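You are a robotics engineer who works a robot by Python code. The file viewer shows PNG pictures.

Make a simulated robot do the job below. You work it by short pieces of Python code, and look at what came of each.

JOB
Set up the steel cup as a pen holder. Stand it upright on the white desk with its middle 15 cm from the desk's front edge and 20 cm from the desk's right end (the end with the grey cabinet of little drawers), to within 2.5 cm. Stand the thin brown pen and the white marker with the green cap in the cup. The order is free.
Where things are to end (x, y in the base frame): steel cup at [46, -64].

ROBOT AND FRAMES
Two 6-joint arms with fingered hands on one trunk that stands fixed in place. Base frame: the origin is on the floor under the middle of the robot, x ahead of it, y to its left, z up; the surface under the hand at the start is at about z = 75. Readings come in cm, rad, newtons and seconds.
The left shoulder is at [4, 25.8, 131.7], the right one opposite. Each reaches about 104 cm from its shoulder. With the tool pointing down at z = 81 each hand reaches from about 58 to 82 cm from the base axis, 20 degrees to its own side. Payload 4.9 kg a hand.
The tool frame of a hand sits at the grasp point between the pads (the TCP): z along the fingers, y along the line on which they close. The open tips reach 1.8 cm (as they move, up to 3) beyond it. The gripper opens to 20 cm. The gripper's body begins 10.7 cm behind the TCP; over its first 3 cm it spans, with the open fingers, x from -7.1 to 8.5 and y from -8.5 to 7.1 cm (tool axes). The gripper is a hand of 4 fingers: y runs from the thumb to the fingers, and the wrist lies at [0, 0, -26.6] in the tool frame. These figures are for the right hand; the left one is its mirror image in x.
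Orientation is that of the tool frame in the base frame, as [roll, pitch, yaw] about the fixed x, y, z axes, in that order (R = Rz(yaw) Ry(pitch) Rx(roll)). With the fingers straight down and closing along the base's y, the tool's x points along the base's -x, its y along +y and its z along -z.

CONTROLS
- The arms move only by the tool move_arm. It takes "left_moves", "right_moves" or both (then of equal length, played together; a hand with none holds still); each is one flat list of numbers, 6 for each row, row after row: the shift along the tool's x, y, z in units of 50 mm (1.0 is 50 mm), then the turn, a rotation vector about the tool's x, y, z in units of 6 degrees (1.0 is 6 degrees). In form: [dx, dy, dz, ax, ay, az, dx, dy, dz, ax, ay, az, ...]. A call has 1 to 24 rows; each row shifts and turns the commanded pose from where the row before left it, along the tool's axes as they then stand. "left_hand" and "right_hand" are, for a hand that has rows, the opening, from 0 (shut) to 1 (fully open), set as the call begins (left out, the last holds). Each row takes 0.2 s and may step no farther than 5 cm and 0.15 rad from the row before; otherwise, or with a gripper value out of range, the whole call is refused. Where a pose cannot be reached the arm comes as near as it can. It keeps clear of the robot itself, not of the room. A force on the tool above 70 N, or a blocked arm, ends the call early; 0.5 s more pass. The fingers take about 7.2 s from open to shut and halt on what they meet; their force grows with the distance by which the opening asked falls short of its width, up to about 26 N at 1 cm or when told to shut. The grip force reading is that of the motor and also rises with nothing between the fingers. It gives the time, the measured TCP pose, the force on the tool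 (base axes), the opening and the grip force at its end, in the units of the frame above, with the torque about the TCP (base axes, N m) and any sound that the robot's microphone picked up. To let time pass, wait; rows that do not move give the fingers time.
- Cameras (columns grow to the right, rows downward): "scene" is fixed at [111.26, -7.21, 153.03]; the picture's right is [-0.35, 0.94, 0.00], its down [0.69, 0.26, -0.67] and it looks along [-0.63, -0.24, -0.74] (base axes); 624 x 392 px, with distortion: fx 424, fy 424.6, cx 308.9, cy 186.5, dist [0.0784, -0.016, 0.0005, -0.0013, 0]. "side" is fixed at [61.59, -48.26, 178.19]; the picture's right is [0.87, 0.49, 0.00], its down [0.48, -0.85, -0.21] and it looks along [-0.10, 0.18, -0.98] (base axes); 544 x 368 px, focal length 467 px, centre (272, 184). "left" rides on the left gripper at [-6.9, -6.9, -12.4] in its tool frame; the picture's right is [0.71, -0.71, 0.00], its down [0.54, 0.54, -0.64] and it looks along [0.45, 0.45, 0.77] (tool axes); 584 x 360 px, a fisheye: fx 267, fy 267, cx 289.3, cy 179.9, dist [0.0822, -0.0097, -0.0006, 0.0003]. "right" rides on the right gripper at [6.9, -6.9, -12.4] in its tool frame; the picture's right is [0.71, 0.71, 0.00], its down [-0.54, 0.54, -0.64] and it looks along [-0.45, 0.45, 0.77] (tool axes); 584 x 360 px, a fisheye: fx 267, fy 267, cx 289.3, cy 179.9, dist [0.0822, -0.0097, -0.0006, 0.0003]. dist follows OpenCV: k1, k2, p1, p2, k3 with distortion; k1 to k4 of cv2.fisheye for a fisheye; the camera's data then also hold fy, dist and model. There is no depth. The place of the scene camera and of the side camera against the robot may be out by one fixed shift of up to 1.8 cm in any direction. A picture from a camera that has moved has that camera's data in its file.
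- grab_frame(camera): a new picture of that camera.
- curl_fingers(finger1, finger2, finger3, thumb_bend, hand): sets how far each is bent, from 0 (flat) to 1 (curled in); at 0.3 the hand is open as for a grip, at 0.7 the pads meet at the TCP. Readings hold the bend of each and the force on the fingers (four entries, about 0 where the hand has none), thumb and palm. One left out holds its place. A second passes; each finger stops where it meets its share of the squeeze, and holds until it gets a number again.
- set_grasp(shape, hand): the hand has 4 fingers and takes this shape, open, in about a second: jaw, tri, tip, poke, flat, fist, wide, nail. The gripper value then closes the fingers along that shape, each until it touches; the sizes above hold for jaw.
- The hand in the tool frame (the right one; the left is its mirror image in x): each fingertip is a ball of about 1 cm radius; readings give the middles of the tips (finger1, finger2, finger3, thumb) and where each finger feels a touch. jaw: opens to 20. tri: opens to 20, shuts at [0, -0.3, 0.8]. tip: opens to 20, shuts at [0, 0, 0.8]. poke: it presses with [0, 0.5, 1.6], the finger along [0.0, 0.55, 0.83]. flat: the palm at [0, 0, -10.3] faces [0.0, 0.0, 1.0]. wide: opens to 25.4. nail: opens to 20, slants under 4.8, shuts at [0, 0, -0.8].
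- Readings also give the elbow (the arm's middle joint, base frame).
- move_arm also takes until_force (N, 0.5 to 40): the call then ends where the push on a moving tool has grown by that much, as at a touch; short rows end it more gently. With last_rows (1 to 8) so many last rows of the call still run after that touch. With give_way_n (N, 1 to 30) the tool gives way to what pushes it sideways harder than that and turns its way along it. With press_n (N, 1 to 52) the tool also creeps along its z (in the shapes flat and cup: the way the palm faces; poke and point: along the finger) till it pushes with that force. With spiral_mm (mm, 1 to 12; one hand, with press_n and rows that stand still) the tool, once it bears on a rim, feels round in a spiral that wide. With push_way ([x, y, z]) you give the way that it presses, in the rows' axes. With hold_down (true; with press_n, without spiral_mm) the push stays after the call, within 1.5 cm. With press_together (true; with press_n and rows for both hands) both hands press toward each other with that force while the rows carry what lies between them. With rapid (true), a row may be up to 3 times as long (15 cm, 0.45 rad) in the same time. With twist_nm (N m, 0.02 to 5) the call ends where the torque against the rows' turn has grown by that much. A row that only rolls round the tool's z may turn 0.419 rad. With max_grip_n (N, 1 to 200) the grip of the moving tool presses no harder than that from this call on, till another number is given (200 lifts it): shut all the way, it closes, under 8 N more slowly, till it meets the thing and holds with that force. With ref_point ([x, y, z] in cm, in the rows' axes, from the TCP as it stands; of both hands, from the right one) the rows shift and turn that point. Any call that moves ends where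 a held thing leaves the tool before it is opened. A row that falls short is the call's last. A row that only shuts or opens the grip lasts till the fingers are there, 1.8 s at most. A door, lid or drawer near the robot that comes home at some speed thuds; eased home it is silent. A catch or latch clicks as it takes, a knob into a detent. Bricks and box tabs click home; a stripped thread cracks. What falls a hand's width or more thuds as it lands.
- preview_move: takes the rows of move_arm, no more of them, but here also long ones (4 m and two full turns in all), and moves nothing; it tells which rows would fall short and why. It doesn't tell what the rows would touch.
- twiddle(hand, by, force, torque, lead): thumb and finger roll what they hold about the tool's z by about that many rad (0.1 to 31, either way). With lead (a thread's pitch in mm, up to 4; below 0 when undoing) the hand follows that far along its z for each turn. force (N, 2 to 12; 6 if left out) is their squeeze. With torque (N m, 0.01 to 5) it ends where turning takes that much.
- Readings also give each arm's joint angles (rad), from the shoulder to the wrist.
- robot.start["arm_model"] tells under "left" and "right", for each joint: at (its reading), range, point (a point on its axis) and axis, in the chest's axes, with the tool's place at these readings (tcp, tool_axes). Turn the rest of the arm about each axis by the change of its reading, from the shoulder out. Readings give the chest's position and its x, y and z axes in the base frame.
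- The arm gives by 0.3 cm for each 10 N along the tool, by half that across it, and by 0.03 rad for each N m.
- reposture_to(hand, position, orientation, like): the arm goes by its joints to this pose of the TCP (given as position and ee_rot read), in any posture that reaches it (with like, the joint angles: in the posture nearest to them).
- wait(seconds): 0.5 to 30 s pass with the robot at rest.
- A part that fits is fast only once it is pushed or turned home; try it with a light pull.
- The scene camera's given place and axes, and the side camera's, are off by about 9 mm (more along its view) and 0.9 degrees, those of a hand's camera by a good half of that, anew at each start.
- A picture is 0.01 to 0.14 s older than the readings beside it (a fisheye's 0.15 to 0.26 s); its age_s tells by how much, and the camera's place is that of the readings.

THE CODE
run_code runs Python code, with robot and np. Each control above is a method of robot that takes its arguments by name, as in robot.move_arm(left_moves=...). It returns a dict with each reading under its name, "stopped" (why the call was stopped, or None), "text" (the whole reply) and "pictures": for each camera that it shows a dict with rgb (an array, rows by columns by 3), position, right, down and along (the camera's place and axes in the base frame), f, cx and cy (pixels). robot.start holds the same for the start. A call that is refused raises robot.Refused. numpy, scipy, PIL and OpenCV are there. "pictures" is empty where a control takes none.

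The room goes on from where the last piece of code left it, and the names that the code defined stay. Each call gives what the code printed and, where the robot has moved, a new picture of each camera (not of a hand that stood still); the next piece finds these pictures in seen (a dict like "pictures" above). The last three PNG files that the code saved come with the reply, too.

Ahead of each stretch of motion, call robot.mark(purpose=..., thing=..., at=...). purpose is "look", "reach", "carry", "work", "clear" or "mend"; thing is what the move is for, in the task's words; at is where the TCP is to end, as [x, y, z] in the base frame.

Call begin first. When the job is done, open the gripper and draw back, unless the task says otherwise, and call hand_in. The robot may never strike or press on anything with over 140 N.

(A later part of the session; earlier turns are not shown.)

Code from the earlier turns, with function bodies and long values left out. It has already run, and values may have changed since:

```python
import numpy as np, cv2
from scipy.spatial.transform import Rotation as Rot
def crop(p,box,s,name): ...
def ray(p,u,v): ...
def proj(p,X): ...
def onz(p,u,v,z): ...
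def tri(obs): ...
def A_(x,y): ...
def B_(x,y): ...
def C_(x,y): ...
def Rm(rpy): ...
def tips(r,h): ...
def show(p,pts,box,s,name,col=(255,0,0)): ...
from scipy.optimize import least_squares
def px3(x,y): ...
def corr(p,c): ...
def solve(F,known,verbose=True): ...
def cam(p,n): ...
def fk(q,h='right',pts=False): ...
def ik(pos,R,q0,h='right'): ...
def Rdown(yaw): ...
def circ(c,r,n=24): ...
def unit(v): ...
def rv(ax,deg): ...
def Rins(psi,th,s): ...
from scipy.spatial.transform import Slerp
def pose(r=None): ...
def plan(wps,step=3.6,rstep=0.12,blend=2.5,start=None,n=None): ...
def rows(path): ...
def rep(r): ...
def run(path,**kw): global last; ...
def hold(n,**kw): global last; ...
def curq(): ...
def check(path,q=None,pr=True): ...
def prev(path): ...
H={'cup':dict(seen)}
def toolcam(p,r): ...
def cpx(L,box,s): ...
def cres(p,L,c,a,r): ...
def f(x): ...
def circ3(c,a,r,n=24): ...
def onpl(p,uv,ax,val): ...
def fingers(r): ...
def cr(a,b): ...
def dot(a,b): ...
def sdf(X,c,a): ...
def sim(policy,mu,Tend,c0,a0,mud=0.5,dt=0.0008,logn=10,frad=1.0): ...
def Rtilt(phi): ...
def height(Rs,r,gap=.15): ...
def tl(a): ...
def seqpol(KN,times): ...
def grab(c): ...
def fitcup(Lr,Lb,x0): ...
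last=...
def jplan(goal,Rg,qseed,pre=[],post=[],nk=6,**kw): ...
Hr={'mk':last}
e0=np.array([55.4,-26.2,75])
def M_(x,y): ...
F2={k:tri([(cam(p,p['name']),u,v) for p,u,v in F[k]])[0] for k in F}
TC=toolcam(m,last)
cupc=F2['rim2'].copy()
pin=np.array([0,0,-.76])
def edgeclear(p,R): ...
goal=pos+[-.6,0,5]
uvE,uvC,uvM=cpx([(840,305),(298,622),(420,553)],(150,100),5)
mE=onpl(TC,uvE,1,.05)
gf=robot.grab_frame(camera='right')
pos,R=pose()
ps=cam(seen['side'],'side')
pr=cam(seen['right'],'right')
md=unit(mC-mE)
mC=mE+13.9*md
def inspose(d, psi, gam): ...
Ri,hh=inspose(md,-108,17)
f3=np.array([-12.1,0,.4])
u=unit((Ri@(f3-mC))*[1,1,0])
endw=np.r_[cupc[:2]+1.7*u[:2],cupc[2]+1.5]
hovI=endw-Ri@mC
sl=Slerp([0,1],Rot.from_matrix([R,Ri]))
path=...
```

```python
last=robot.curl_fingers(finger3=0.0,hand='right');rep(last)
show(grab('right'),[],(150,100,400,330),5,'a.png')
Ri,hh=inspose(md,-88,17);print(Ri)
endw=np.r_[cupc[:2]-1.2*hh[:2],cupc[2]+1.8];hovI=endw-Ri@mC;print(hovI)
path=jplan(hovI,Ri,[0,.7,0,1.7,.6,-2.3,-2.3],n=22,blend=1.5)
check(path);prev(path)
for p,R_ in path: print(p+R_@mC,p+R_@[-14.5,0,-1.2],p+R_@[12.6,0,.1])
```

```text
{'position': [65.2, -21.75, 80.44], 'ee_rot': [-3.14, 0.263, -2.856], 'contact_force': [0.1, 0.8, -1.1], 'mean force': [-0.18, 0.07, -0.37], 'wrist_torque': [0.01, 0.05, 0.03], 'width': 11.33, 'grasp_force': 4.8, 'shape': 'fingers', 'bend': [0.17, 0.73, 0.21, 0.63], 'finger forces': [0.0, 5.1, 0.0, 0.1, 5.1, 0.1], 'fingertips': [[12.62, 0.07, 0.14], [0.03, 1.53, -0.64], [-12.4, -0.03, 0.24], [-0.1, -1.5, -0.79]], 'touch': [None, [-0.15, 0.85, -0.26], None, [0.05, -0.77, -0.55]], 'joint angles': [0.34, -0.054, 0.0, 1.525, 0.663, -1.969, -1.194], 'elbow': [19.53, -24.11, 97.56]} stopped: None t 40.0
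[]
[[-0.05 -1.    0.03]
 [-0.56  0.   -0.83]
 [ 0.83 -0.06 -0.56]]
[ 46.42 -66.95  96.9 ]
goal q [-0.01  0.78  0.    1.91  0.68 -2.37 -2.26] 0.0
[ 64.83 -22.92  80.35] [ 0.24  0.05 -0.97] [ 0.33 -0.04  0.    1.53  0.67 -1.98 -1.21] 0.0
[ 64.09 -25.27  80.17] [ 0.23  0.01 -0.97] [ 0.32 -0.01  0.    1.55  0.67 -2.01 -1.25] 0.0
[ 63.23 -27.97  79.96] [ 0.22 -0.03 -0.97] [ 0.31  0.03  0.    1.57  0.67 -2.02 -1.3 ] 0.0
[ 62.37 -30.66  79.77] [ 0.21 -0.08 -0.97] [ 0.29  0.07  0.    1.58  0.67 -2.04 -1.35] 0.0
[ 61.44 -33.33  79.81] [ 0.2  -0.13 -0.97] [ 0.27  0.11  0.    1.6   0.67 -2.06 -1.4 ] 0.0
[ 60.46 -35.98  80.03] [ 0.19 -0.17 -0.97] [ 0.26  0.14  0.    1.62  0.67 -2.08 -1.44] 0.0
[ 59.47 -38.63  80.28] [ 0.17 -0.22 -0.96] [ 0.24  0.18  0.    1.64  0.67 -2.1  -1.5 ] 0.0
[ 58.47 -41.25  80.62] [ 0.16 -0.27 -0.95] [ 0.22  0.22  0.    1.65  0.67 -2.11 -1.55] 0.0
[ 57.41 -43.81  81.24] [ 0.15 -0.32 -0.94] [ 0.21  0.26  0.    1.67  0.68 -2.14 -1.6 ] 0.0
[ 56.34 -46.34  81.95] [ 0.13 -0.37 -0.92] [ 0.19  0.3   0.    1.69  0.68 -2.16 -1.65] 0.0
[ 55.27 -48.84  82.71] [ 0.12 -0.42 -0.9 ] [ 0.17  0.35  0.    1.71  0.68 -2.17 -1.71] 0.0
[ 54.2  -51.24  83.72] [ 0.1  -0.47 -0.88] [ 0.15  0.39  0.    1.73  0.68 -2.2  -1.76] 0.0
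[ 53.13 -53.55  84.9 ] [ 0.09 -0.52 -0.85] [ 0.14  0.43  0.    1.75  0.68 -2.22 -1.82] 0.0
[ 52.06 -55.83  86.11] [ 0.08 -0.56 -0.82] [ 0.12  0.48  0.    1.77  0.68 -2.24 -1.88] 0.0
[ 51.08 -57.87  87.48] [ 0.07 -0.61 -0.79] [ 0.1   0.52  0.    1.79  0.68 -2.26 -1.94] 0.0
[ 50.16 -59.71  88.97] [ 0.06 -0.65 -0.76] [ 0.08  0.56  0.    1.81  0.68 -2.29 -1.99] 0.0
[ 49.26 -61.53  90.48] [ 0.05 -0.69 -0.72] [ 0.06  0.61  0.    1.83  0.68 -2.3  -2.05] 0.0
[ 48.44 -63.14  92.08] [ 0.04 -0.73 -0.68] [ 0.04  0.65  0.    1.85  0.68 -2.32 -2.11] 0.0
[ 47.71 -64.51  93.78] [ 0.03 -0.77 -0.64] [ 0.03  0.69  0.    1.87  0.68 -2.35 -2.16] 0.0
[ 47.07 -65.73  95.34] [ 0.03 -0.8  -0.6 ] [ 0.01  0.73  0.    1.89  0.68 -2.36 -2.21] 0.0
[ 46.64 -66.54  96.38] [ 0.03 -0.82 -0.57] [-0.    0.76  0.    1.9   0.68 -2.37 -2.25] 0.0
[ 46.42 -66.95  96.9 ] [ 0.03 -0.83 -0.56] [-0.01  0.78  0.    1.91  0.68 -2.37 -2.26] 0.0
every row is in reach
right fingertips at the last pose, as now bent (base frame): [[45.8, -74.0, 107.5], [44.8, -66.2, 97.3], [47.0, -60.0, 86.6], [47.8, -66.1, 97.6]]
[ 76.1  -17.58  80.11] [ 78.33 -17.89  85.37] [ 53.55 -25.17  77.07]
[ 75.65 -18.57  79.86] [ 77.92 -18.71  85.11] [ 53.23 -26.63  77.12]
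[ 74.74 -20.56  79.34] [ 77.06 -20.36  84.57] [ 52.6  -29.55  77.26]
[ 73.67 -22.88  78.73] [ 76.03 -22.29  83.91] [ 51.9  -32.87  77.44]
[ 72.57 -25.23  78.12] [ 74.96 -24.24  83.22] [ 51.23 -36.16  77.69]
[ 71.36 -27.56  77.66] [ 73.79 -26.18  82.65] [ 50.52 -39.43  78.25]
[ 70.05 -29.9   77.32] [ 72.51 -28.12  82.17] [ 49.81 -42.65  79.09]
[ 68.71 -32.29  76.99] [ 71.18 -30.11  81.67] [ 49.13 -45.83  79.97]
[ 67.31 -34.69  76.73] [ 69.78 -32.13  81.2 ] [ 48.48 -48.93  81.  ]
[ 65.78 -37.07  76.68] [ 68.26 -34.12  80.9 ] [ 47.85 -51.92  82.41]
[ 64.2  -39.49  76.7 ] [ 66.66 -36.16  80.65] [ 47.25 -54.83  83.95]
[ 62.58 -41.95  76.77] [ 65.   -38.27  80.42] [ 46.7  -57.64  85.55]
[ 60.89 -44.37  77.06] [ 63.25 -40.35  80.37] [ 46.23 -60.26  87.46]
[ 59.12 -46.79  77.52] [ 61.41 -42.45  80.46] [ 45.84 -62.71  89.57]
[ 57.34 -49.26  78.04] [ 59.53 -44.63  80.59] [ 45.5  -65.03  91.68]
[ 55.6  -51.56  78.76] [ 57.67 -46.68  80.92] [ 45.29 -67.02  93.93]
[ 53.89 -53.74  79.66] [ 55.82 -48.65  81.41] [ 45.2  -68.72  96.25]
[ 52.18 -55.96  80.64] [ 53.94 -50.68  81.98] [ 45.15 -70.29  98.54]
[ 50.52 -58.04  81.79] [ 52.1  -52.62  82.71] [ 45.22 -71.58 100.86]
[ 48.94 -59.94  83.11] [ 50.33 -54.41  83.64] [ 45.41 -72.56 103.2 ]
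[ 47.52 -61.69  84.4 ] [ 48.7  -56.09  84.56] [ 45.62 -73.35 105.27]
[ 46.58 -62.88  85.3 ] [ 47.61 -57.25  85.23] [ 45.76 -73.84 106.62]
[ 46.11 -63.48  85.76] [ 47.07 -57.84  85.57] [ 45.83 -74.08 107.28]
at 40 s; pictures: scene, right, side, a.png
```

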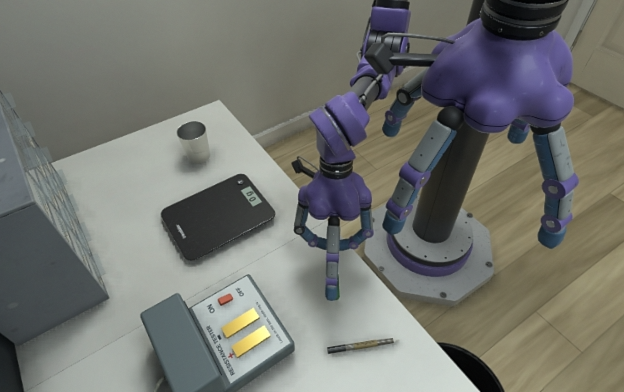

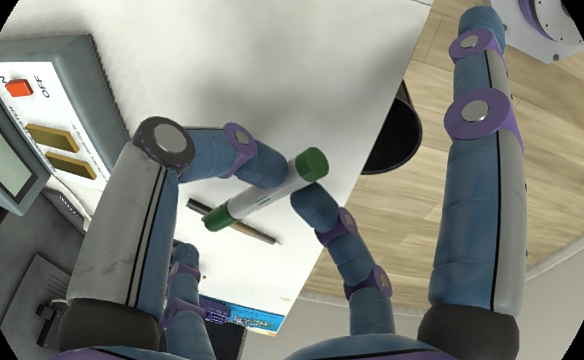

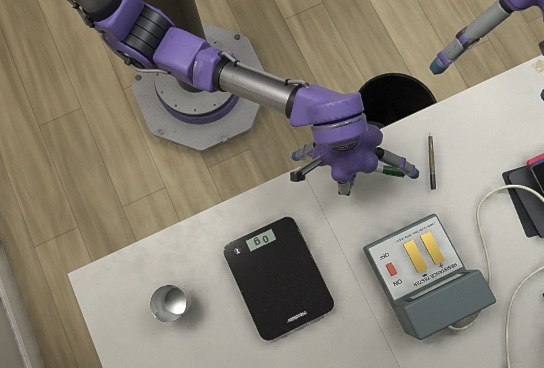

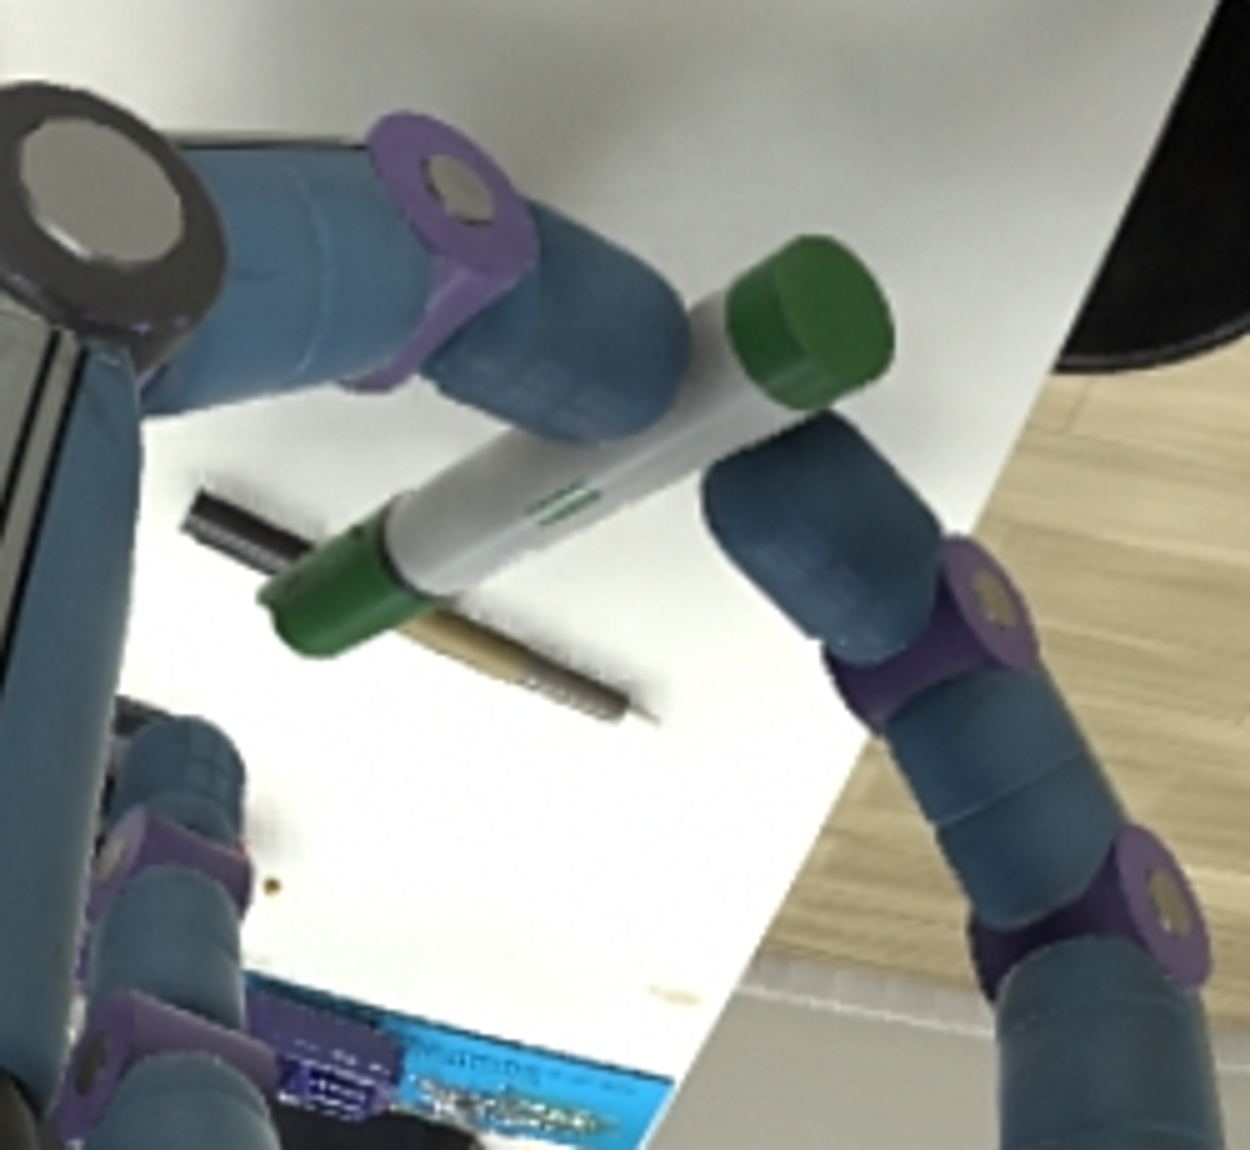

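```python
def lifted(path,pt,zfun):
    X=np.array([p+R@pt for p,R in path]);s=np.r_[0,np.cumsum(np.linalg.norm(np.diff(X[:,:2],axis=0),axis=1))];s/=s[-1]
    return [(p+[0,0,zfun(t,X[0,2],X[-1,2])-x[2]],R) for (p,R),x,t in zip(path,X,s)]
path2=lifted(path,mC,lambda t,a,b:a+(b-a)*t+2.6*np.sin(np.pi*t))
check(path2)
for p,R_ in path2[::2]: print(p+R_@mC,p+R_@[-14.5,0,-1.2],p+R_@[12.6,0,.1])
if prev(path2):
    robot.mark(purpose='carry',thing='white marker with the green cap',at=[hovI[0],hovI[1],87.3])
    run(path2)
```

```text
[ 64.83 -22.92  80.87] [ 0.24  0.05 -0.97] [ 0.34 -0.04  0.    1.54  0.68 -2.   -1.2 ] 0.0
[ 64.09 -25.27  81.75] [ 0.23  0.01 -0.97] [ 0.33 -0.01  0.    1.58  0.7  -2.06 -1.22] 0.0
[ 63.23 -27.97  82.78] [ 0.22 -0.03 -0.97] [ 0.33  0.03  0.    1.61  0.73 -2.12 -1.24] 0.0
[ 62.37 -30.66  83.83] [ 0.21 -0.08 -0.97] [ 0.32  0.07  0.    1.65  0.76 -2.18 -1.27] 0.0
[ 61.44 -33.33  84.93] [ 0.2  -0.13 -0.97] [ 0.31  0.11  0.    1.68  0.79 -2.24 -1.29] 0.0
[ 60.46 -35.98  86.07] [ 0.19 -0.17 -0.97] [ 0.31  0.16  0.    1.71  0.83 -2.31 -1.32] 0.0
[ 59.47 -38.63  87.18] [ 0.17 -0.22 -0.96] [ 0.3   0.21  0.    1.74  0.86 -2.36 -1.34] 0.0
[ 58.47 -41.25  88.29] [ 0.16 -0.27 -0.95] [ 0.29  0.25  0.    1.77  0.89 -2.41 -1.37] 0.0
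[ 57.41 -43.81  89.42] [ 0.15 -0.32 -0.94] [ 0.28  0.3   0.    1.79  0.93 -2.46 -1.41] 0.0
[ 56.34 -46.34  90.5 ] [ 0.13 -0.37 -0.92] [ 0.27  0.35  0.    1.81  0.95 -2.5  -1.45] 0.0
[ 55.27 -48.84  91.52] [ 0.12 -0.42 -0.9 ] [ 0.25  0.41  0.    1.83  0.98 -2.53 -1.49] 0.0
[ 54.2  -51.24  92.5 ] [ 0.1  -0.47 -0.88] [ 0.23  0.46  0.    1.85  0.99 -2.55 -1.55] 0.0
[ 53.13 -53.55  93.41] [ 0.09 -0.52 -0.85] [ 0.22  0.51  0.    1.87  0.99 -2.56 -1.61] 0.0
[ 52.06 -55.83  94.21] [ 0.08 -0.56 -0.82] [ 0.19  0.56  0.    1.88  0.98 -2.56 -1.68] 0.0
[ 51.08 -57.87  94.9 ] [ 0.07 -0.61 -0.79] [ 0.16  0.6   0.    1.89  0.96 -2.55 -1.76] 0.0
[ 50.16 -59.71  95.49] [ 0.06 -0.65 -0.76] [ 0.14  0.64  0.    1.9   0.94 -2.54 -1.84] 0.0
[ 49.26 -61.53  95.97] [ 0.05 -0.69 -0.72] [ 0.11  0.68  0.    1.9   0.9  -2.51 -1.92] 0.0
[ 48.44 -63.14  96.35] [ 0.04 -0.73 -0.68] [ 0.08  0.71  0.    1.91  0.85 -2.48 -2.01] 0.0
[ 47.71 -64.51  96.63] [ 0.03 -0.77 -0.64] [ 0.05  0.74  0.    1.91  0.79 -2.45 -2.1 ] 0.0
[ 47.07 -65.73  96.81] [ 0.03 -0.8  -0.6 ] [ 0.02  0.76  0.    1.91  0.74 -2.41 -2.18] 0.0
[ 46.64 -66.54  96.88] [ 0.03 -0.82 -0.57] [-0.    0.77  0.    1.91  0.7  -2.39 -2.23] 0.0
[ 46.42 -66.95  96.9 ] [ 0.03 -0.83 -0.56] [-0.01  0.78  0.    1.91  0.68 -2.37 -2.26] 0.0
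[ 76.1  -17.58  80.11] [ 78.33 -17.89  85.37] [ 53.55 -25.17  77.07]
[ 74.74 -20.56  80.93] [ 77.06 -20.36  86.16] [ 52.6  -29.55  78.84]
[ 72.57 -25.23  82.18] [ 74.96 -24.24  87.28] [ 51.23 -36.16  81.75]
[ 70.05 -29.9   83.36] [ 72.51 -28.12  88.2 ] [ 49.81 -42.65  85.12]
[ 67.31 -34.69  84.41] [ 69.78 -32.13  88.88] [ 48.48 -48.93  88.68]
[ 64.2  -39.49  85.25] [ 66.66 -36.16  89.2 ] [ 47.25 -54.83  92.5 ]
[ 60.89 -44.37  85.83] [ 63.25 -40.35  89.15] [ 46.23 -60.26  96.24]
[ 57.34 -49.26  86.14] [ 59.53 -44.63  88.69] [ 45.5  -65.03  99.78]
[ 53.89 -53.74  86.18] [ 55.82 -48.65  87.93] [ 45.2  -68.72 102.77]
[ 50.52 -58.04  86.06] [ 52.1  -52.62  86.98] [ 45.22 -71.58 105.13]
[ 47.52 -61.69  85.87] [ 48.7  -56.09  86.03] [ 45.62 -73.35 106.74]
[ 46.11 -63.48  85.76] [ 47.07 -57.84  85.57] [ 45.83 -74.08 107.28]
every row is in reach
right fingertips at the last pose, as now bent (base frame): [[45.7, -73.9, 107.5], [44.8, -66.2, 97.4], [46.9, -60.0, 86.7], [47.8, -66.1, 97.6]]
{'position': [46.49, -66.88, 97.11], 'ee_rot': [-3.034, -0.98, -1.667], 'contact_force': [0.8, -0.7, 0.8], 'wrist_torque': [0.01, 0.02, 0.0], 'width': 11.33, 'grasp_force': 5.1, 'shape': 'fingers', 'bend': [0.17, 0.73, 0.2, 0.63], 'finger forces': [0.0, 4.9, 0.0, 0.0, 4.9, 0.1], 'fingertips': [[12.62, 0.07, 0.14], [0.03, 1.53, -0.64], [-12.58, -0.04, 0.09], [-0.1, -1.5, -0.79]], 'touch': [None, [-0.1, 0.8, -0.24], None, [0.07, -0.8, -0.59]], 'joint angles': [-0.01, 0.773, 0.0, 1.909, 0.681, -2.384, -2.251], 'elbow': [7.06, -52.06, 105.12]} stopped: None t 44.8
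["right joints allow a turn about the tool's z of: [5.236, -0.698]"]
at 45 s; pictures: scene, right, side
```

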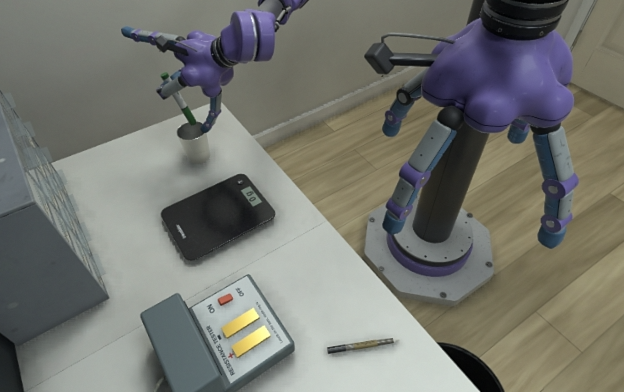

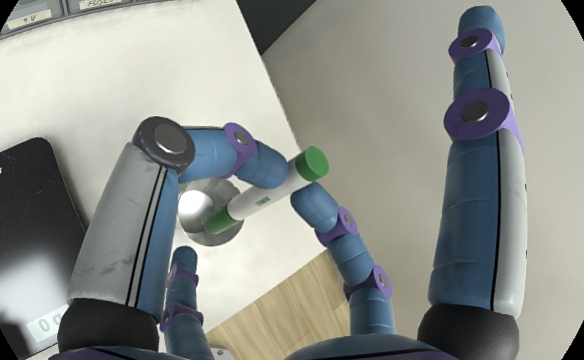

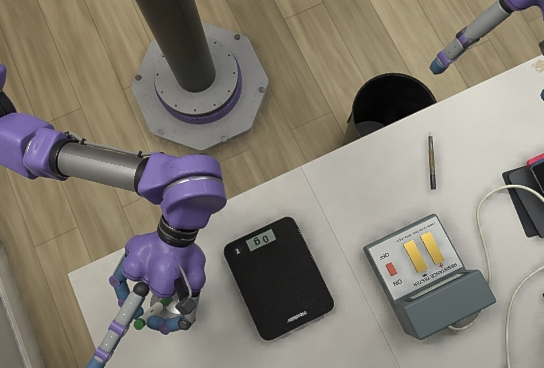

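```python
H['mk5']=dict(seen);Hr['mk5']=last
pos,R=pose()
pts=np.vstack([circ(cupc,3.58),pos+R@mE,pos+R@mC,tips(last,'right')])
show(cam(seen['right'],'right'),pts,(150,130,350,300),6,'a.png')
show(cam(seen['scene'],'scene'),pts,(145,60,245,170),9,'b.png')
print(pos+R@mC,tips(last,'right'))
```

```text
[ 46.25 -63.47  85.95] [[ 45.75 -73.99 107.51]
 [ 44.94 -66.35  97.4 ]
 [ 47.21 -59.98  86.61]
 [ 47.97 -66.18  97.55]]
at 45 s; pictures: a.png, b.png
```

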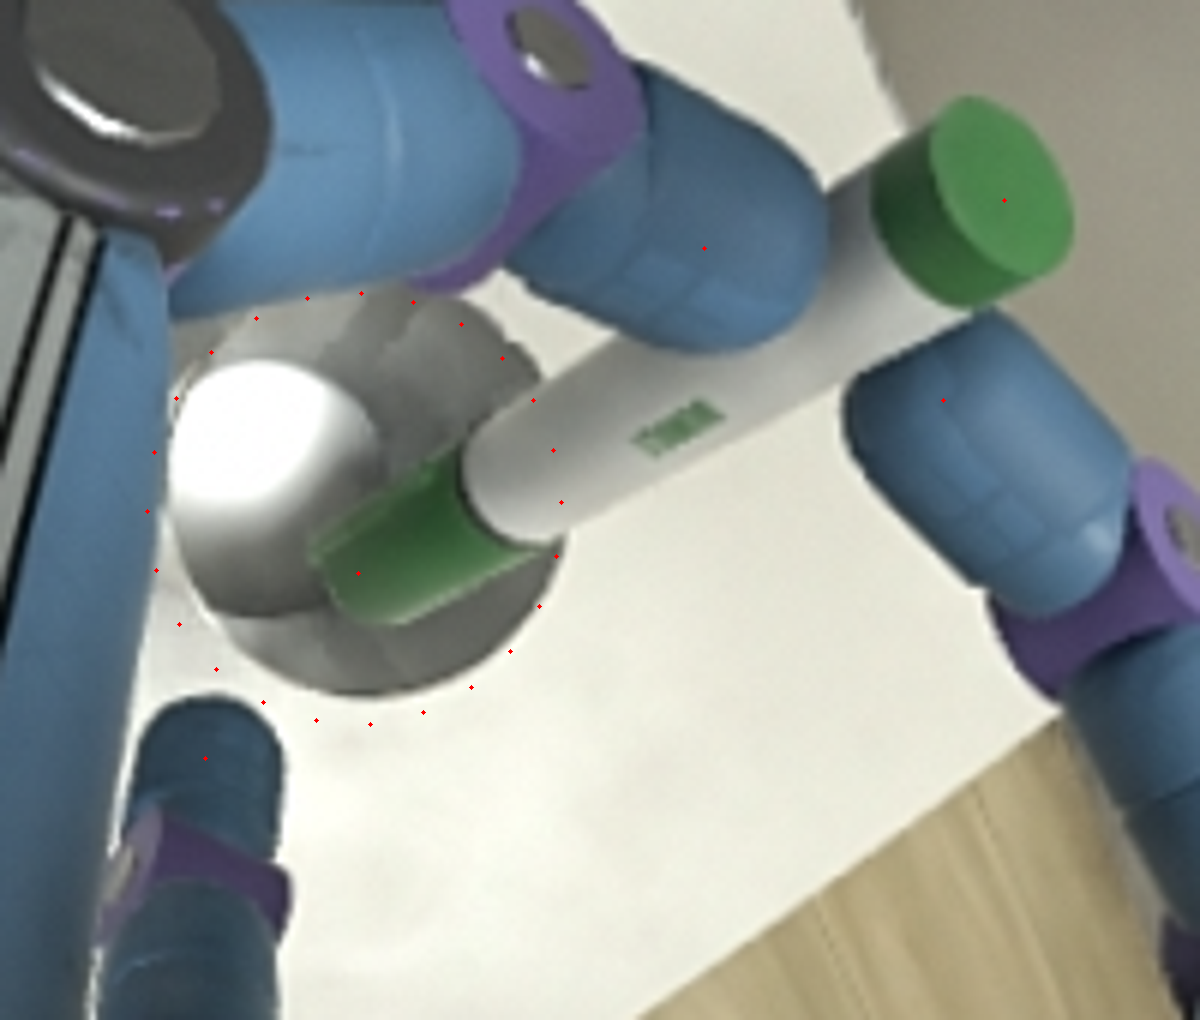

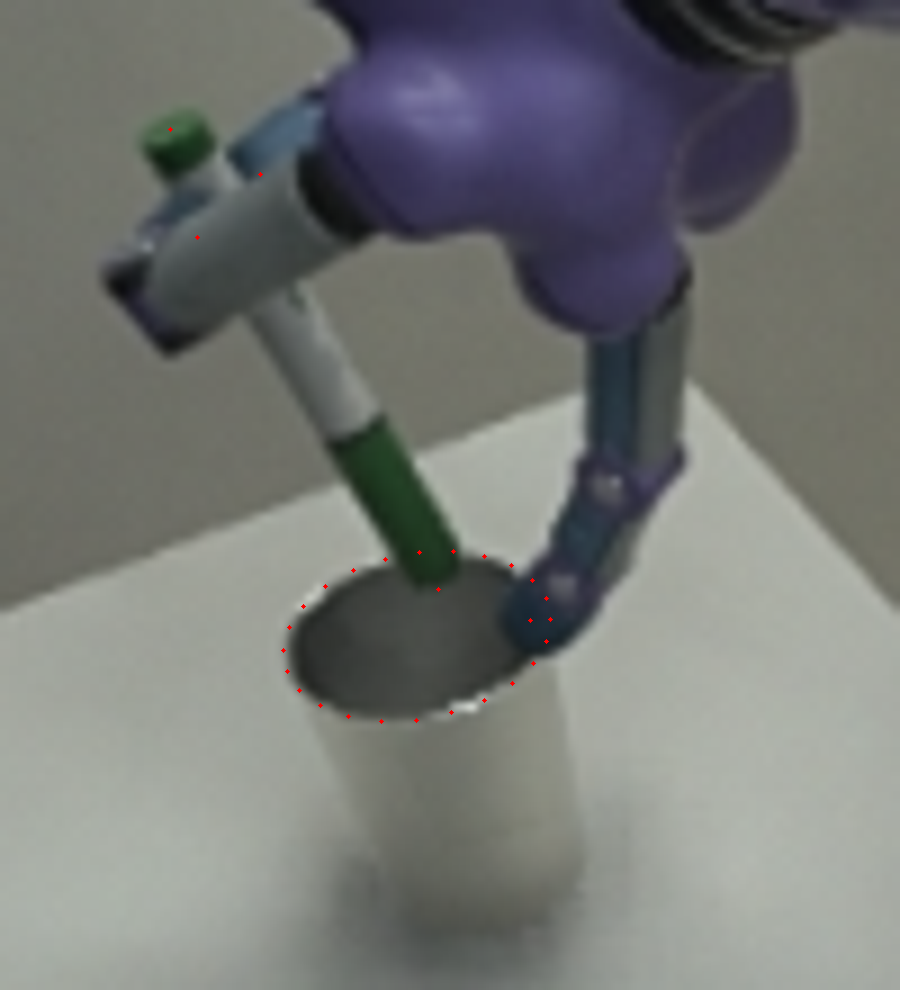

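```python
pr=cam(seen['right'],'right')
L=cpx([(375,695),(460,672),(530,615),(563,545),(540,378),(470,303),(240,655),(185,590),(165,520),(185,375)],(150,130),6)
s=least_squares(lambda x:cres(pr,L,np.r_[x[:2],83.9],np.array([0,0,1.]),x[2]),[46,-64,3.5]);print(s.x,s.cost)
X,e=tri([(pr,*cpx([(370,578)],(150,130),6)[0]),(cam(seen['scene'],'scene'),*cpx([(437,580)],(145,60),9)[0])]);print(X,e,R.T@(X-pos))
cc=(s.x[:2]*2+cupc[:2])/3;mC2=(R.T@(X-pos)+mC)/2;f3=np.array(last['right_fingertips'][2])
u=unit((R@(f3-mC2))*[1,1,0]);gap=np.linalg.norm((R@(f3-mC2))[:2]);print(cc,u,gap)
R2,_=inspose(md,-88,20)
off=3.55-gap/2
w1=np.r_[cc+off*u[:2],84.0]-R@mC2
w2=np.r_[cc+1.05*u[:2],76.35]-R2@mC2
path=plan([(w1,R),(w2,R2)],step=1.0,blend=.5)
for p,R_ in path: print(p+R_@mC2,p+R_@f3,round(np.linalg.norm((p+R_@mC2)[:2]-cc),2),round(np.linalg.norm((p+R_@f3)[:2]-cc),2))
print('open f3',w2+R2@[-14.6,0,-1.2])
if np.linalg.norm(cc-cupc[:2])<.5 and gap>3.3 and prev(path):
    robot.mark(purpose='carry',thing='white marker with the green cap',at=list(w2))
    run(path,until_force=4)
    show(grab('scene'),[],(145,75,245,185),9,'b.png')
```

```text
[ 46.18 -65.13   3.57] 0.0053808625668410985
[ 46.13 -63.48  86.18] [0.03, 0.03] [-10.94   1.03   3.22]
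[ 46.17 -64.98] [0.28 0.96 0.  ] 3.6416394149957134
[ 46.19 -63.48  86.06] [ 47.21 -59.98  86.61] 1.5 5.1
[ 46.28 -63.45  85.68] [ 47.29 -59.95  86.23] 1.53 5.15
[ 46.45 -63.39  84.91] [ 47.46 -59.89  85.46] 1.61 5.25
[ 46.6  -63.35  84.03] [ 47.61 -59.85  84.59] 1.69 5.33
[ 46.63 -63.39  83.15] [ 47.64 -59.9   83.73] 1.65 5.29
[ 46.61 -63.46  82.28] [ 47.62 -59.97  82.88] 1.58 5.21
[ 46.59 -63.54  81.41] [ 47.6  -60.05  82.03] 1.5 5.13
[ 46.56 -63.61  80.54] [ 47.57 -60.13  81.18] 1.42 5.05
[ 46.54 -63.68  79.67] [ 47.55 -60.2   80.33] 1.35 4.97
[ 46.52 -63.76  78.8 ] [ 47.53 -60.28  79.48] 1.27 4.89
[ 46.5  -63.83  77.93] [ 47.5  -60.36  78.64] 1.19 4.81
[ 46.48 -63.9   77.14] [ 47.48 -60.43  77.87] 1.12 4.73
[ 46.47 -63.95  76.61] [ 47.47 -60.48  77.35] 1.07 4.68
[ 46.46 -63.97  76.35] [ 47.46 -60.5   77.1 ] 1.05 4.66
open f3 [ 47.48 -58.26  76.26]
every row is in reach
right fingertips at the last pose, as now bent (base frame): [[46.1, -75.6, 97.1], [45.1, -67.3, 87.5], [47.1, -60.3, 77.2], [48.1, -67.2, 87.7]]
{'position': [46.57, -67.85, 87.18], 'ee_rot': [-3.054, -0.92, -1.64], 'contact_force': [-0.2, -0.1, -0.9], 'wrist_torque': [0.03, 0.01, -0.01], 'width': 11.33, 'grasp_force': 5.1, 'shape': 'fingers', 'bend': [0.17, 0.73, 0.2, 0.63], 'finger forces': [0.0, 4.9, 0.1, 0.0, 5.1, 0.0], 'fingertips': [[12.62, 0.07, 0.14], [0.03, 1.53, -0.64], [-12.58, -0.04, 0.09], [-0.1, -1.5, -0.79]], 'touch': [None, [-0.1, 0.82, -0.34], None, [0.13, -0.77, -0.57]], 'joint angles': [-0.045, 0.665, 0.0, 1.74, 0.436, -2.065, -2.41], 'elbow': [5.7, -48.96, 102.22]} stopped: None t 49.3
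["right joints allow a turn about the tool's z of: [5.411, -0.524]"]
at 49 s; pictures: scene, right, side, b.png
```

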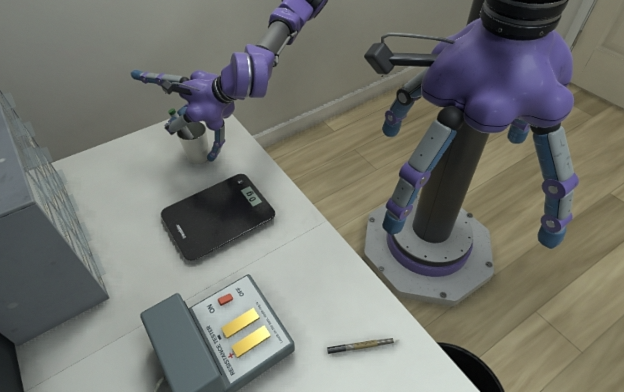

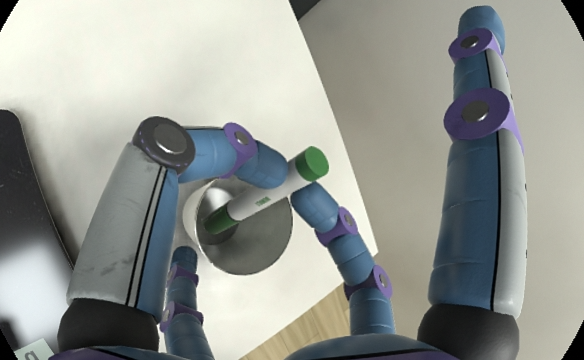

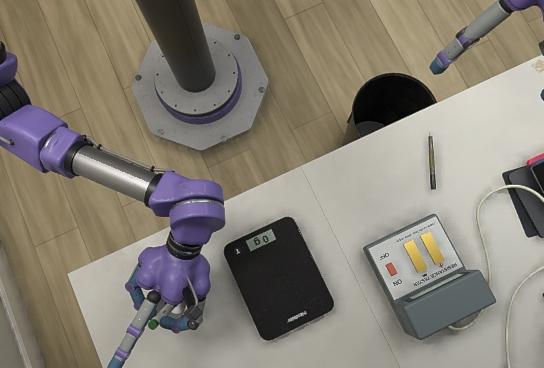

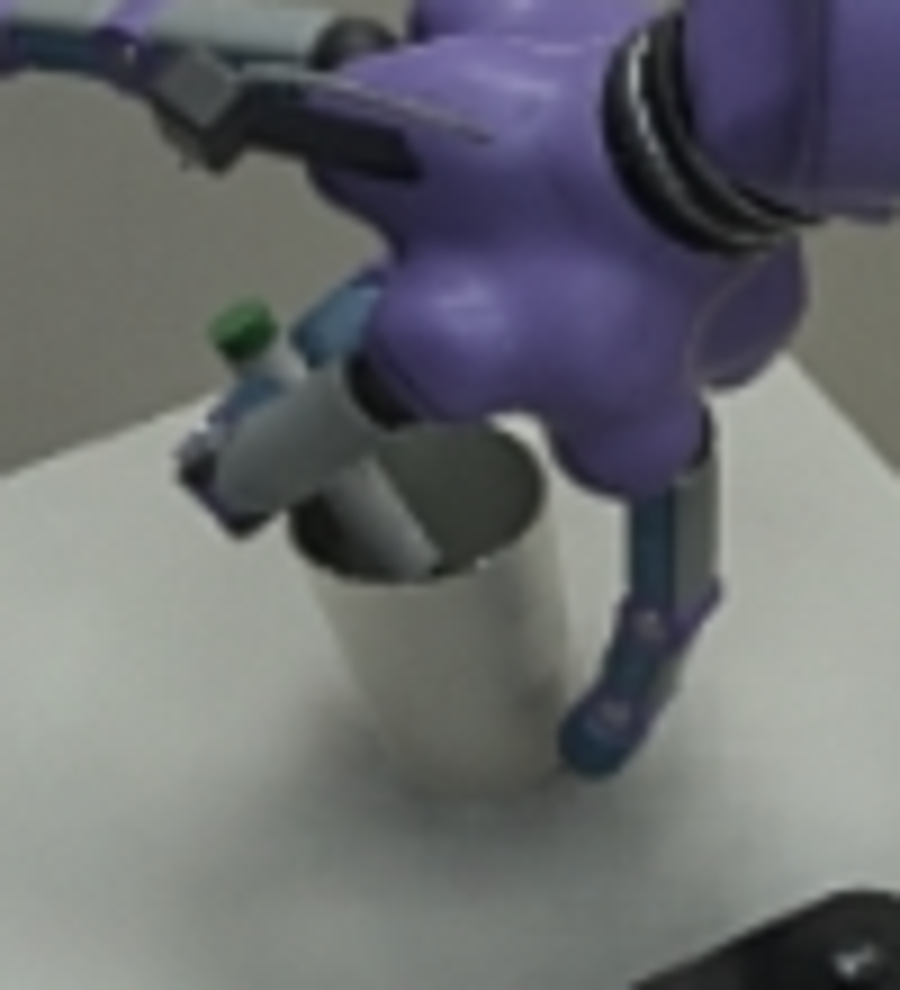

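```python
H['mk6']=dict(seen);Hr['mk6']=last
pos,R=pose()
robot.mark(purpose='clear',thing='white marker with the green cap',at=list(pos+[1,5,6]))
last=robot.set_grasp(shape='nail',hand='right');rep(last)
pa=unit((F2['pen_light']-F2['pen_dark'])*[1,1,0]);pyaw=np.degrees(np.arctan2(pa[1],pa[0]));pg=F2['pen_light']-1.6*pa;print(pyaw,pg)
LT=tips(last,'left')
def leftclear(q):
    PP=fk(q,pts=True)[2];w=PP[5]
    d1=np.linalg.norm(LT-w,axis=1).min()-8.5
    seg=np.linspace(PP[3],w,20);d2=np.linalg.norm(seg[:,None]-LT[None],axis=2).min()-7
    return round(min(d1,d2),1)
def Rpen(al,be,dy):
    R0=Rdown(pyaw+dy);return rv(R0[:,0],-be)@R0@rv([0,1,0],-al)
for dy in (0,6):
 for al in (20,25,30,35):
  for be in (4,6,8,10):
    R_=Rpen(al,be,dy);p=np.r_[pg[:2],76.1]-R_@pin
    q,e=ik(p,R_,[.8,-.1,0,.7,.5,-1.8,-.4])
    X=p+np.array([[9.2,0,-5.8],[10.48,0,-2.04],[11,0,.8]])@R_.T
    print(dy,al,be,q,round(e,2),leftclear(q),(X-e0)@[.809,-.588,0]+.7,X[:,2])
```

```text
{'position': [46.57, -67.84, 87.21], 'ee_rot': [-3.055, -0.92, -1.638], 'contact_force': [0.2, -0.1, -0.1], 'wrist_torque': [-0.04, -0.02, 0.01], 'width': 4.59, 'grasp_force': 0.1, 'shape': 'nail', 'bend': [0.11, 0.63, 0.12, 0.57], 'finger forces': [0.1, 0.0, 0.1, 0.0, 0.1, 0.1], 'fingertips': [[13.58, 0.02, -0.47], [0.07, 3.39, -0.23], [-13.64, -0.05, -0.68], [0.02, -3.1, -0.42]], 'joint angles': [-0.045, 0.665, 0.0, 1.742, 0.438, -2.065, -2.41], 'elbow': [5.93, -48.87, 101.89]} stopped: None t 50.2
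[]
118.73195209473784 [78.15 -7.3  75.78]
0 20 4 [ 1.04 -0.32  0.    0.17 -0.17 -1.3   0.35] 1.66 5.8 [-1.43 -1.24 -0.72] [77.69 73.72 70.88]
0 20 6 [ 1.04 -0.32  0.    0.17 -0.18 -1.27  0.35] 1.08 6.0 [-1.46 -1.2  -0.64] [77.68 73.73 70.9 ]
0 20 8 [ 1.04 -0.32  0.    0.17 -0.2  -1.24  0.36] 0.51 6.3 [-1.48 -1.17 -0.56] [77.67 73.74 70.92]
0 20 10 [ 0.99 -0.32  0.    0.25 -0.2  -1.25  0.35] 0.0 6.9 [-1.5  -1.13 -0.49] [77.67 73.75 70.95]
0 25 4 [ 1.03 -0.35  0.    0.17 -0.29 -1.3   0.42] 1.78 6.0 [-1.49 -0.99 -0.25] [76.78 72.84 70.05]
0 25 6 [ 1.02 -0.35  0.    0.17 -0.3  -1.27  0.43] 1.22 6.2 [-1.5  -0.94 -0.16] [76.78 72.85 70.07]
0 25 8 [ 1.02 -0.35  0.    0.17 -0.32 -1.24  0.44] 0.68 6.5 [-1.51 -0.89 -0.07] [76.77 72.86 70.1 ]
0 25 10 [ 1.02 -0.34  0.    0.17 -0.34 -1.21  0.44] 0.14 6.7 [-1.52 -0.84  0.02] [76.77 72.88 70.13]
0 30 4 [ 1.01 -0.37  0.    0.17 -0.41 -1.31  0.49] 2.01 6.6 [-1.49 -0.67  0.29] [75.87 71.98 69.27]
0 30 6 [ 1.   -0.37  0.    0.17 -0.42 -1.28  0.5 ] 1.49 6.8 [-1.48 -0.61  0.39] [75.87 71.99 69.29]
0 30 8 [ 1.   -0.37  0.    0.17 -0.44 -1.25  0.52] 0.97 7.1 [-1.48 -0.55  0.49] [75.87 72.01 69.32]
0 30 10 [ 1.   -0.37  0.    0.17 -0.46 -1.22  0.53] 0.46 7.3 [-1.47 -0.49  0.59] [75.87 72.03 69.35]
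0 35 4 [ 0.99 -0.39  0.    0.17 -0.52 -1.32  0.56] 2.36 7.5 [-1.4  -0.29  0.88] [74.95 71.15 68.53]
0 35 6 [ 0.98 -0.39  0.    0.17 -0.54 -1.29  0.58] 1.87 7.7 [-1.39 -0.21  0.99] [74.96 71.16 68.55]
0 35 8 [ 0.98 -0.39  0.    0.17 -0.56 -1.26  0.59] 1.39 8.0 [-1.37 -0.14  1.1 ] [74.96 71.19 68.59]
0 35 10 [ 0.98 -0.39  0.    0.17 -0.58 -1.24  0.61] 0.92 8.2 [-1.35 -0.07  1.22] [74.97 71.21 68.63]
6 20 4 [ 1.04 -0.32  0.    0.17 -0.17 -1.27  0.23] 1.03 6.1 [-1.83 -1.66 -1.14] [77.69 73.72 70.88]
6 20 6 [ 1.04 -0.32  0.    0.17 -0.18 -1.24  0.23] 0.47 6.3 [-1.85 -1.64 -1.08] [77.68 73.73 70.9 ]
6 20 8 [ 0.97 -0.32  0.    0.28 -0.17 -1.26  0.22] 0.0 7.1 [-1.87 -1.61 -1.02] [77.67 73.74 70.92]
6 20 10 [ 0.87 -0.32  0.    0.46 -0.16 -1.3   0.19] 0.0 8.1 [-1.89 -1.58 -0.96] [77.67 73.75 70.95]
6 25 4 [ 1.02 -0.34  0.    0.17 -0.3  -1.26  0.31] 0.99 6.3 [-1.91 -1.41 -0.66] [76.78 72.84 70.05]
6 25 6 [ 1.02 -0.34  0.    0.17 -0.31 -1.23  0.31] 0.44 6.5 [-1.91 -1.37 -0.59] [76.78 72.85 70.07]
6 25 8 [ 0.95 -0.34  0.    0.28 -0.3  -1.25  0.29] 0.0 7.3 [-1.92 -1.33 -0.52] [76.77 72.86 70.1 ]
6 25 10 [ 0.86 -0.34  0.    0.45 -0.29 -1.28  0.25] 0.0 8.3 [-1.93 -1.3  -0.45] [76.77 72.88 70.13]
6 30 4 [ 1.   -0.37  0.    0.17 -0.42 -1.26  0.38] 1.08 6.9 [-1.9  -1.08 -0.11] [75.87 71.98 69.27]
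6 30 6 [ 1.   -0.36  0.    0.17 -0.43 -1.23  0.39] 0.56 7.1 [-1.9  -1.04 -0.03] [75.87 71.99 69.29]
6 30 8 [ 1.   -0.36  0.    0.17 -0.45 -1.2   0.4 ] 0.04 7.4 [-1.9  -0.99  0.05] [75.87 72.01 69.32]
6 30 10 [ 0.86 -0.37  0.    0.41 -0.43 -1.25  0.34] 0.0 8.8 [-1.89 -0.94  0.13] [75.87 72.03 69.35]
6 35 4 [ 0.98 -0.39  0.    0.17 -0.54 -1.26  0.46] 1.3 7.9 [-1.82 -0.69  0.51] [74.95 71.15 68.53]
6 35 6 [ 0.98 -0.38  0.    0.17 -0.56 -1.23  0.47] 0.81 8.1 [-1.81 -0.63  0.59] [74.96 71.16 68.55]
6 35 8 [ 0.97 -0.38  0.    0.17 -0.57 -1.21  0.49] 0.32 8.3 [-1.8  -0.58  0.68] [74.96 71.19 68.59]
6 35 10 [ 0.89 -0.38  0.    0.31 -0.57 -1.22  0.46] 0.0 9.3 [-1.79 -0.52  0.77] [74.97 71.21 68.63]
at 50 s; pictures: scene, right, side
```

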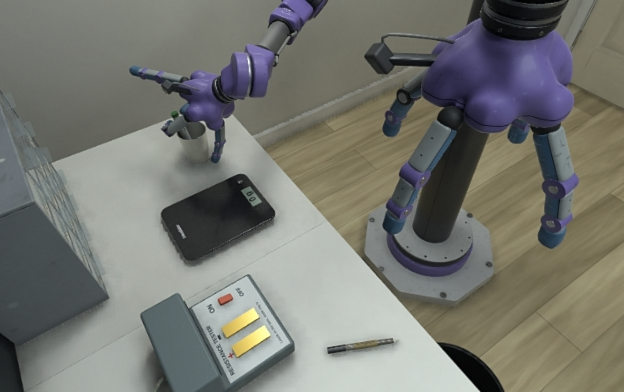

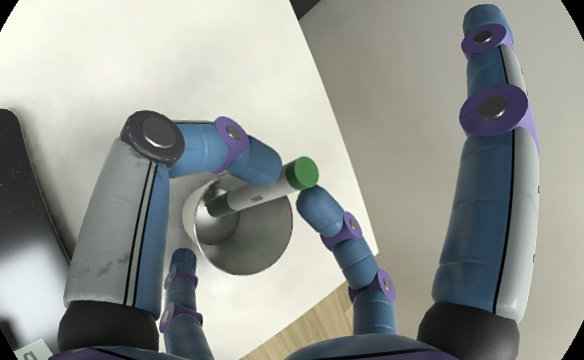

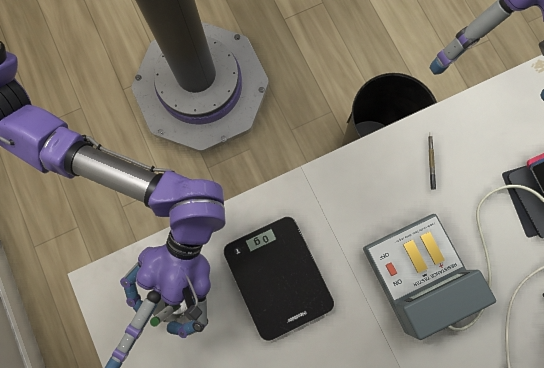

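```python
Rp=Rpen(24,6,10);pgoal=np.r_[pg[:2],76.1]-Rp@pin
q,e=ik(pgoal,Rp,[.8,-.1,0,.7,.5,-1.8,-.4]);print(q,e,leftclear(q))
hovP=pgoal+[0,0,3.2]
pos,R=pose();ret=pos+[0.6,3.5,3.5]
pA=plan([(ret,R)],n=4);qa=check(pA)
qb,_=ik(hovP,Rp,q)
wp=[fk(qa*(1-t)+qb*t) for t in np.linspace(0,1,9)[1:-1]]
pB=plan(wp+[(hovP,Rp)],start=(ret,R),n=30,blend=1.5)
pB=lifted(pB,np.zeros(3),lambda t,a,b:a+(b-a)*t+1.5*np.sin(np.pi*t))
qq=qa
for p,R_ in pB:
    qq,e=ik(p,R_,qq);a=p+R_@[14.5,0,-1.2];b=p+R_@[-14.5,0,-1.2]
    print(p,'f1',a,round((a-e0)@[.809,-.588,0]+.6,1),'f3',b,qq[[3,4,5,6]],round(e,2),leftclear(qq))
r_=np.array(rows(pB)).reshape(-1,6);print(np.linalg.norm(r_[:,:3],axis=1).max()*5,np.radians(np.linalg.norm(r_[:,3:],axis=1).max()*6))
```

```text
[ 0.98 -0.33  0.    0.25 -0.27 -1.24  0.2 ] 6.659244012289169e-14 7.0
[ 46.69 -67.15  87.9 ] [ 0.03 -0.8  -0.6 ] [-0.04  0.66  0.    1.76  0.45 -2.1  -2.4 ] 0.0
[ 46.92 -65.78  89.27] [ 0.03 -0.8  -0.6 ] [-0.03  0.64  0.    1.8   0.47 -2.16 -2.39] 0.0
[ 47.09 -64.82  90.23] [ 0.03 -0.8  -0.6 ] [-0.02  0.62  0.    1.82  0.48 -2.21 -2.38] 0.0
[ 47.17 -64.34  90.71] [ 0.03 -0.8  -0.6 ] [-0.01  0.62  0.    1.84  0.48 -2.23 -2.38] 0.0
[ 47.17 -64.34  90.71] f1 [ 46.54 -72.15 102.97] 20.5 f3 [ 47.72 -54.62  79.9 ] [ 1.84  0.48 -2.23 -2.38] 0.0 29.5
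[ 47.53 -64.16  90.67] f1 [ 46.26 -72.08 102.81] 20.2 f3 [ 48.73 -54.35  79.99] [ 1.83  0.49 -2.24 -2.34] 0.0 29.2
[ 48.25 -63.81  90.58] f1 [ 45.72 -71.88 102.41] 19.6 f3 [ 50.74 -53.87  80.24] [ 1.8   0.5  -2.25 -2.26] 0.0 28.6
[ 49.08 -63.4   90.47] f1 [ 45.11 -71.54 101.86] 18.9 f3 [ 53.02 -53.42  80.64] [ 1.78  0.51 -2.26 -2.17] 0.0 28.0
[ 49.92 -62.98  90.37] f1 [ 44.54 -71.09 101.19] 18.2 f3 [ 55.26 -53.08  81.14] [ 1.76  0.52 -2.27 -2.07] 0.0 27.4
[ 50.83 -62.4   90.25] f1 [ 44.11 -70.35 100.41] 17.4 f3 [ 57.53 -52.69  81.72] [ 1.74  0.52 -2.28 -1.98] 0.0 26.7
[ 51.88 -61.53  90.1 ] f1 [ 43.88 -69.2   99.52] 16.6 f3 [ 59.85 -52.14  82.35] [ 1.71  0.52 -2.28 -1.89] 0.0 25.8
[ 52.94 -60.62  89.94] f1 [ 43.74 -67.9   98.55] 15.7 f3 [ 62.11 -51.66  83.05] [ 1.69  0.52 -2.29 -1.8 ] 0.0 24.8
[ 54.01 -59.68  89.77] f1 [ 43.72 -66.48  97.49] 14.8 f3 [ 64.27 -51.26  83.82] [ 1.67  0.52 -2.29 -1.71] 0.0 23.9
[ 55.19 -58.48  89.58] f1 [ 43.91 -64.67  96.36] 13.9 f3 [ 66.44 -50.7   84.6 ] [ 1.64  0.51 -2.29 -1.61] 0.0 22.8
[ 56.49 -57.    89.34] f1 [ 44.33 -62.49  95.15] 13.0 f3 [ 68.6  -49.98  85.38] [ 1.61  0.49 -2.29 -1.52] 0.0 21.4
[ 57.78 -55.51  89.1 ] f1 [ 44.88 -60.21  93.9 ] 12.1 f3 [ 70.63 -49.33  86.18] [ 1.58  0.48 -2.29 -1.43] 0.0 20.1
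[ 59.12 -53.9   88.83] f1 [ 45.6  -57.72  92.61] 11.2 f3 [ 72.56 -48.64  86.97] [ 1.55  0.46 -2.28 -1.34] 0.0 18.7
[ 60.58 -51.88  88.5 ] f1 [ 46.59 -54.75  91.27] 10.3 f3 [ 74.47 -47.63  87.69] [ 1.52  0.43 -2.26 -1.24] 0.0 16.9
[ 62.08 -49.76  88.14] f1 [ 47.75 -51.61  89.9 ] 9.4 f3 [ 76.27 -46.57  88.37] [ 1.48  0.4  -2.24 -1.15] 0.0 15.1
[ 63.58 -47.57  87.75] f1 [ 49.07 -48.36  88.53] 8.5 f3 [ 77.92 -45.5   89.  ] [ 1.45  0.37 -2.22 -1.06] 0.0 13.2
[ 65.11 -45.03  87.29] f1 [ 50.57 -44.73  87.15] 7.6 f3 [ 79.47 -44.1   89.49] [ 1.41  0.34 -2.19 -0.96] 0.0 11.2
[ 66.67 -42.3   86.78] f1 [ 52.22 -40.89  85.77] 6.7 f3 [ 80.88 -42.54  89.87] [ 1.36  0.3  -2.15 -0.87] 0.0 9.0
[ 68.21 -39.56  86.23] f1 [ 53.99 -37.04  84.42] 5.8 f3 [ 82.15 -40.97  90.15] [ 1.31  0.26 -2.11 -0.77] 0.0 6.9
[ 69.59 -36.73  85.65] f1 [ 55.7  -33.18  83.16] 5.0 f3 [ 83.17 -39.21  90.25] [ 1.26  0.22 -2.06 -0.69] 0.0 4.9
[ 70.89 -33.84  85.03] f1 [ 57.4  -29.33  81.98] 4.1 f3 [ 84.03 -37.33  90.22] [ 1.21  0.18 -2.02 -0.6 ] 0.0 3.1
[ 72.18 -30.95  84.38] f1 [ 59.17 -25.48  80.82] 3.2 f3 [ 84.78 -35.44  90.09] [ 1.16  0.13 -1.96 -0.52] 0.0 1.6
[ 73.34 -28.01  83.7 ] f1 [ 60.86 -21.66  79.73] 2.4 f3 [ 85.36 -33.44  89.83] [ 1.1   0.09 -1.91 -0.43] 0.0 0.7
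[ 74.31 -25.03  83.  ] f1 [ 62.39 -17.87  78.72] 1.4 f3 [ 85.74 -31.32  89.45] [ 1.04  0.05 -1.85 -0.35] 0.0 0.4
[ 75.27 -22.04  82.27] f1 [ 63.95 -14.1   77.75] 0.4 f3 [ 86.05 -29.15  88.98] [ 0.98  0.01 -1.79 -0.27] 0.0 0.9
[ 76.18 -19.05  81.53] f1 [ 65.5  -10.37  76.81] -0.5 f3 [ 86.27 -26.95  88.43] [ 0.9  -0.03 -1.72 -0.19] 0.0 2.1
[ 76.84 -16.03  80.77] f1 [66.79 -6.68 75.96] -1.7 f3 [ 86.25 -24.64  87.77] [ 0.83 -0.07 -1.65 -0.1 ] 0.0 3.7
[ 77.4  -13.01  80.01] f1 [67.98 -3.03 75.17] -2.8 f3 [ 86.13 -22.28  87.04] [ 0.75 -0.11 -1.58 -0.02] 0.0 5.6
[ 77.9  -10.25  79.31] f1 [69.08  0.26 74.49] -3.9 f3 [ 85.98 -20.11  86.33] [ 0.66 -0.15 -1.51  0.06] 0.0 5.6
[78.23 -8.42 78.84] f1 [69.82  2.44 74.05] -4.6 f3 [ 85.87 -18.65  85.82] [ 0.59 -0.18 -1.46  0.12] 0.0 5.6
[78.4  -7.5  78.61] f1 [70.2   3.53 73.83] -4.9 f3 [ 85.81 -17.91  85.57] [ 0.54 -0.2  -1.43  0.15] 0.0 5.4
3.23328703681401 0.10561582428666638
at 50 s; pictures: none, as the robot has not moved
```

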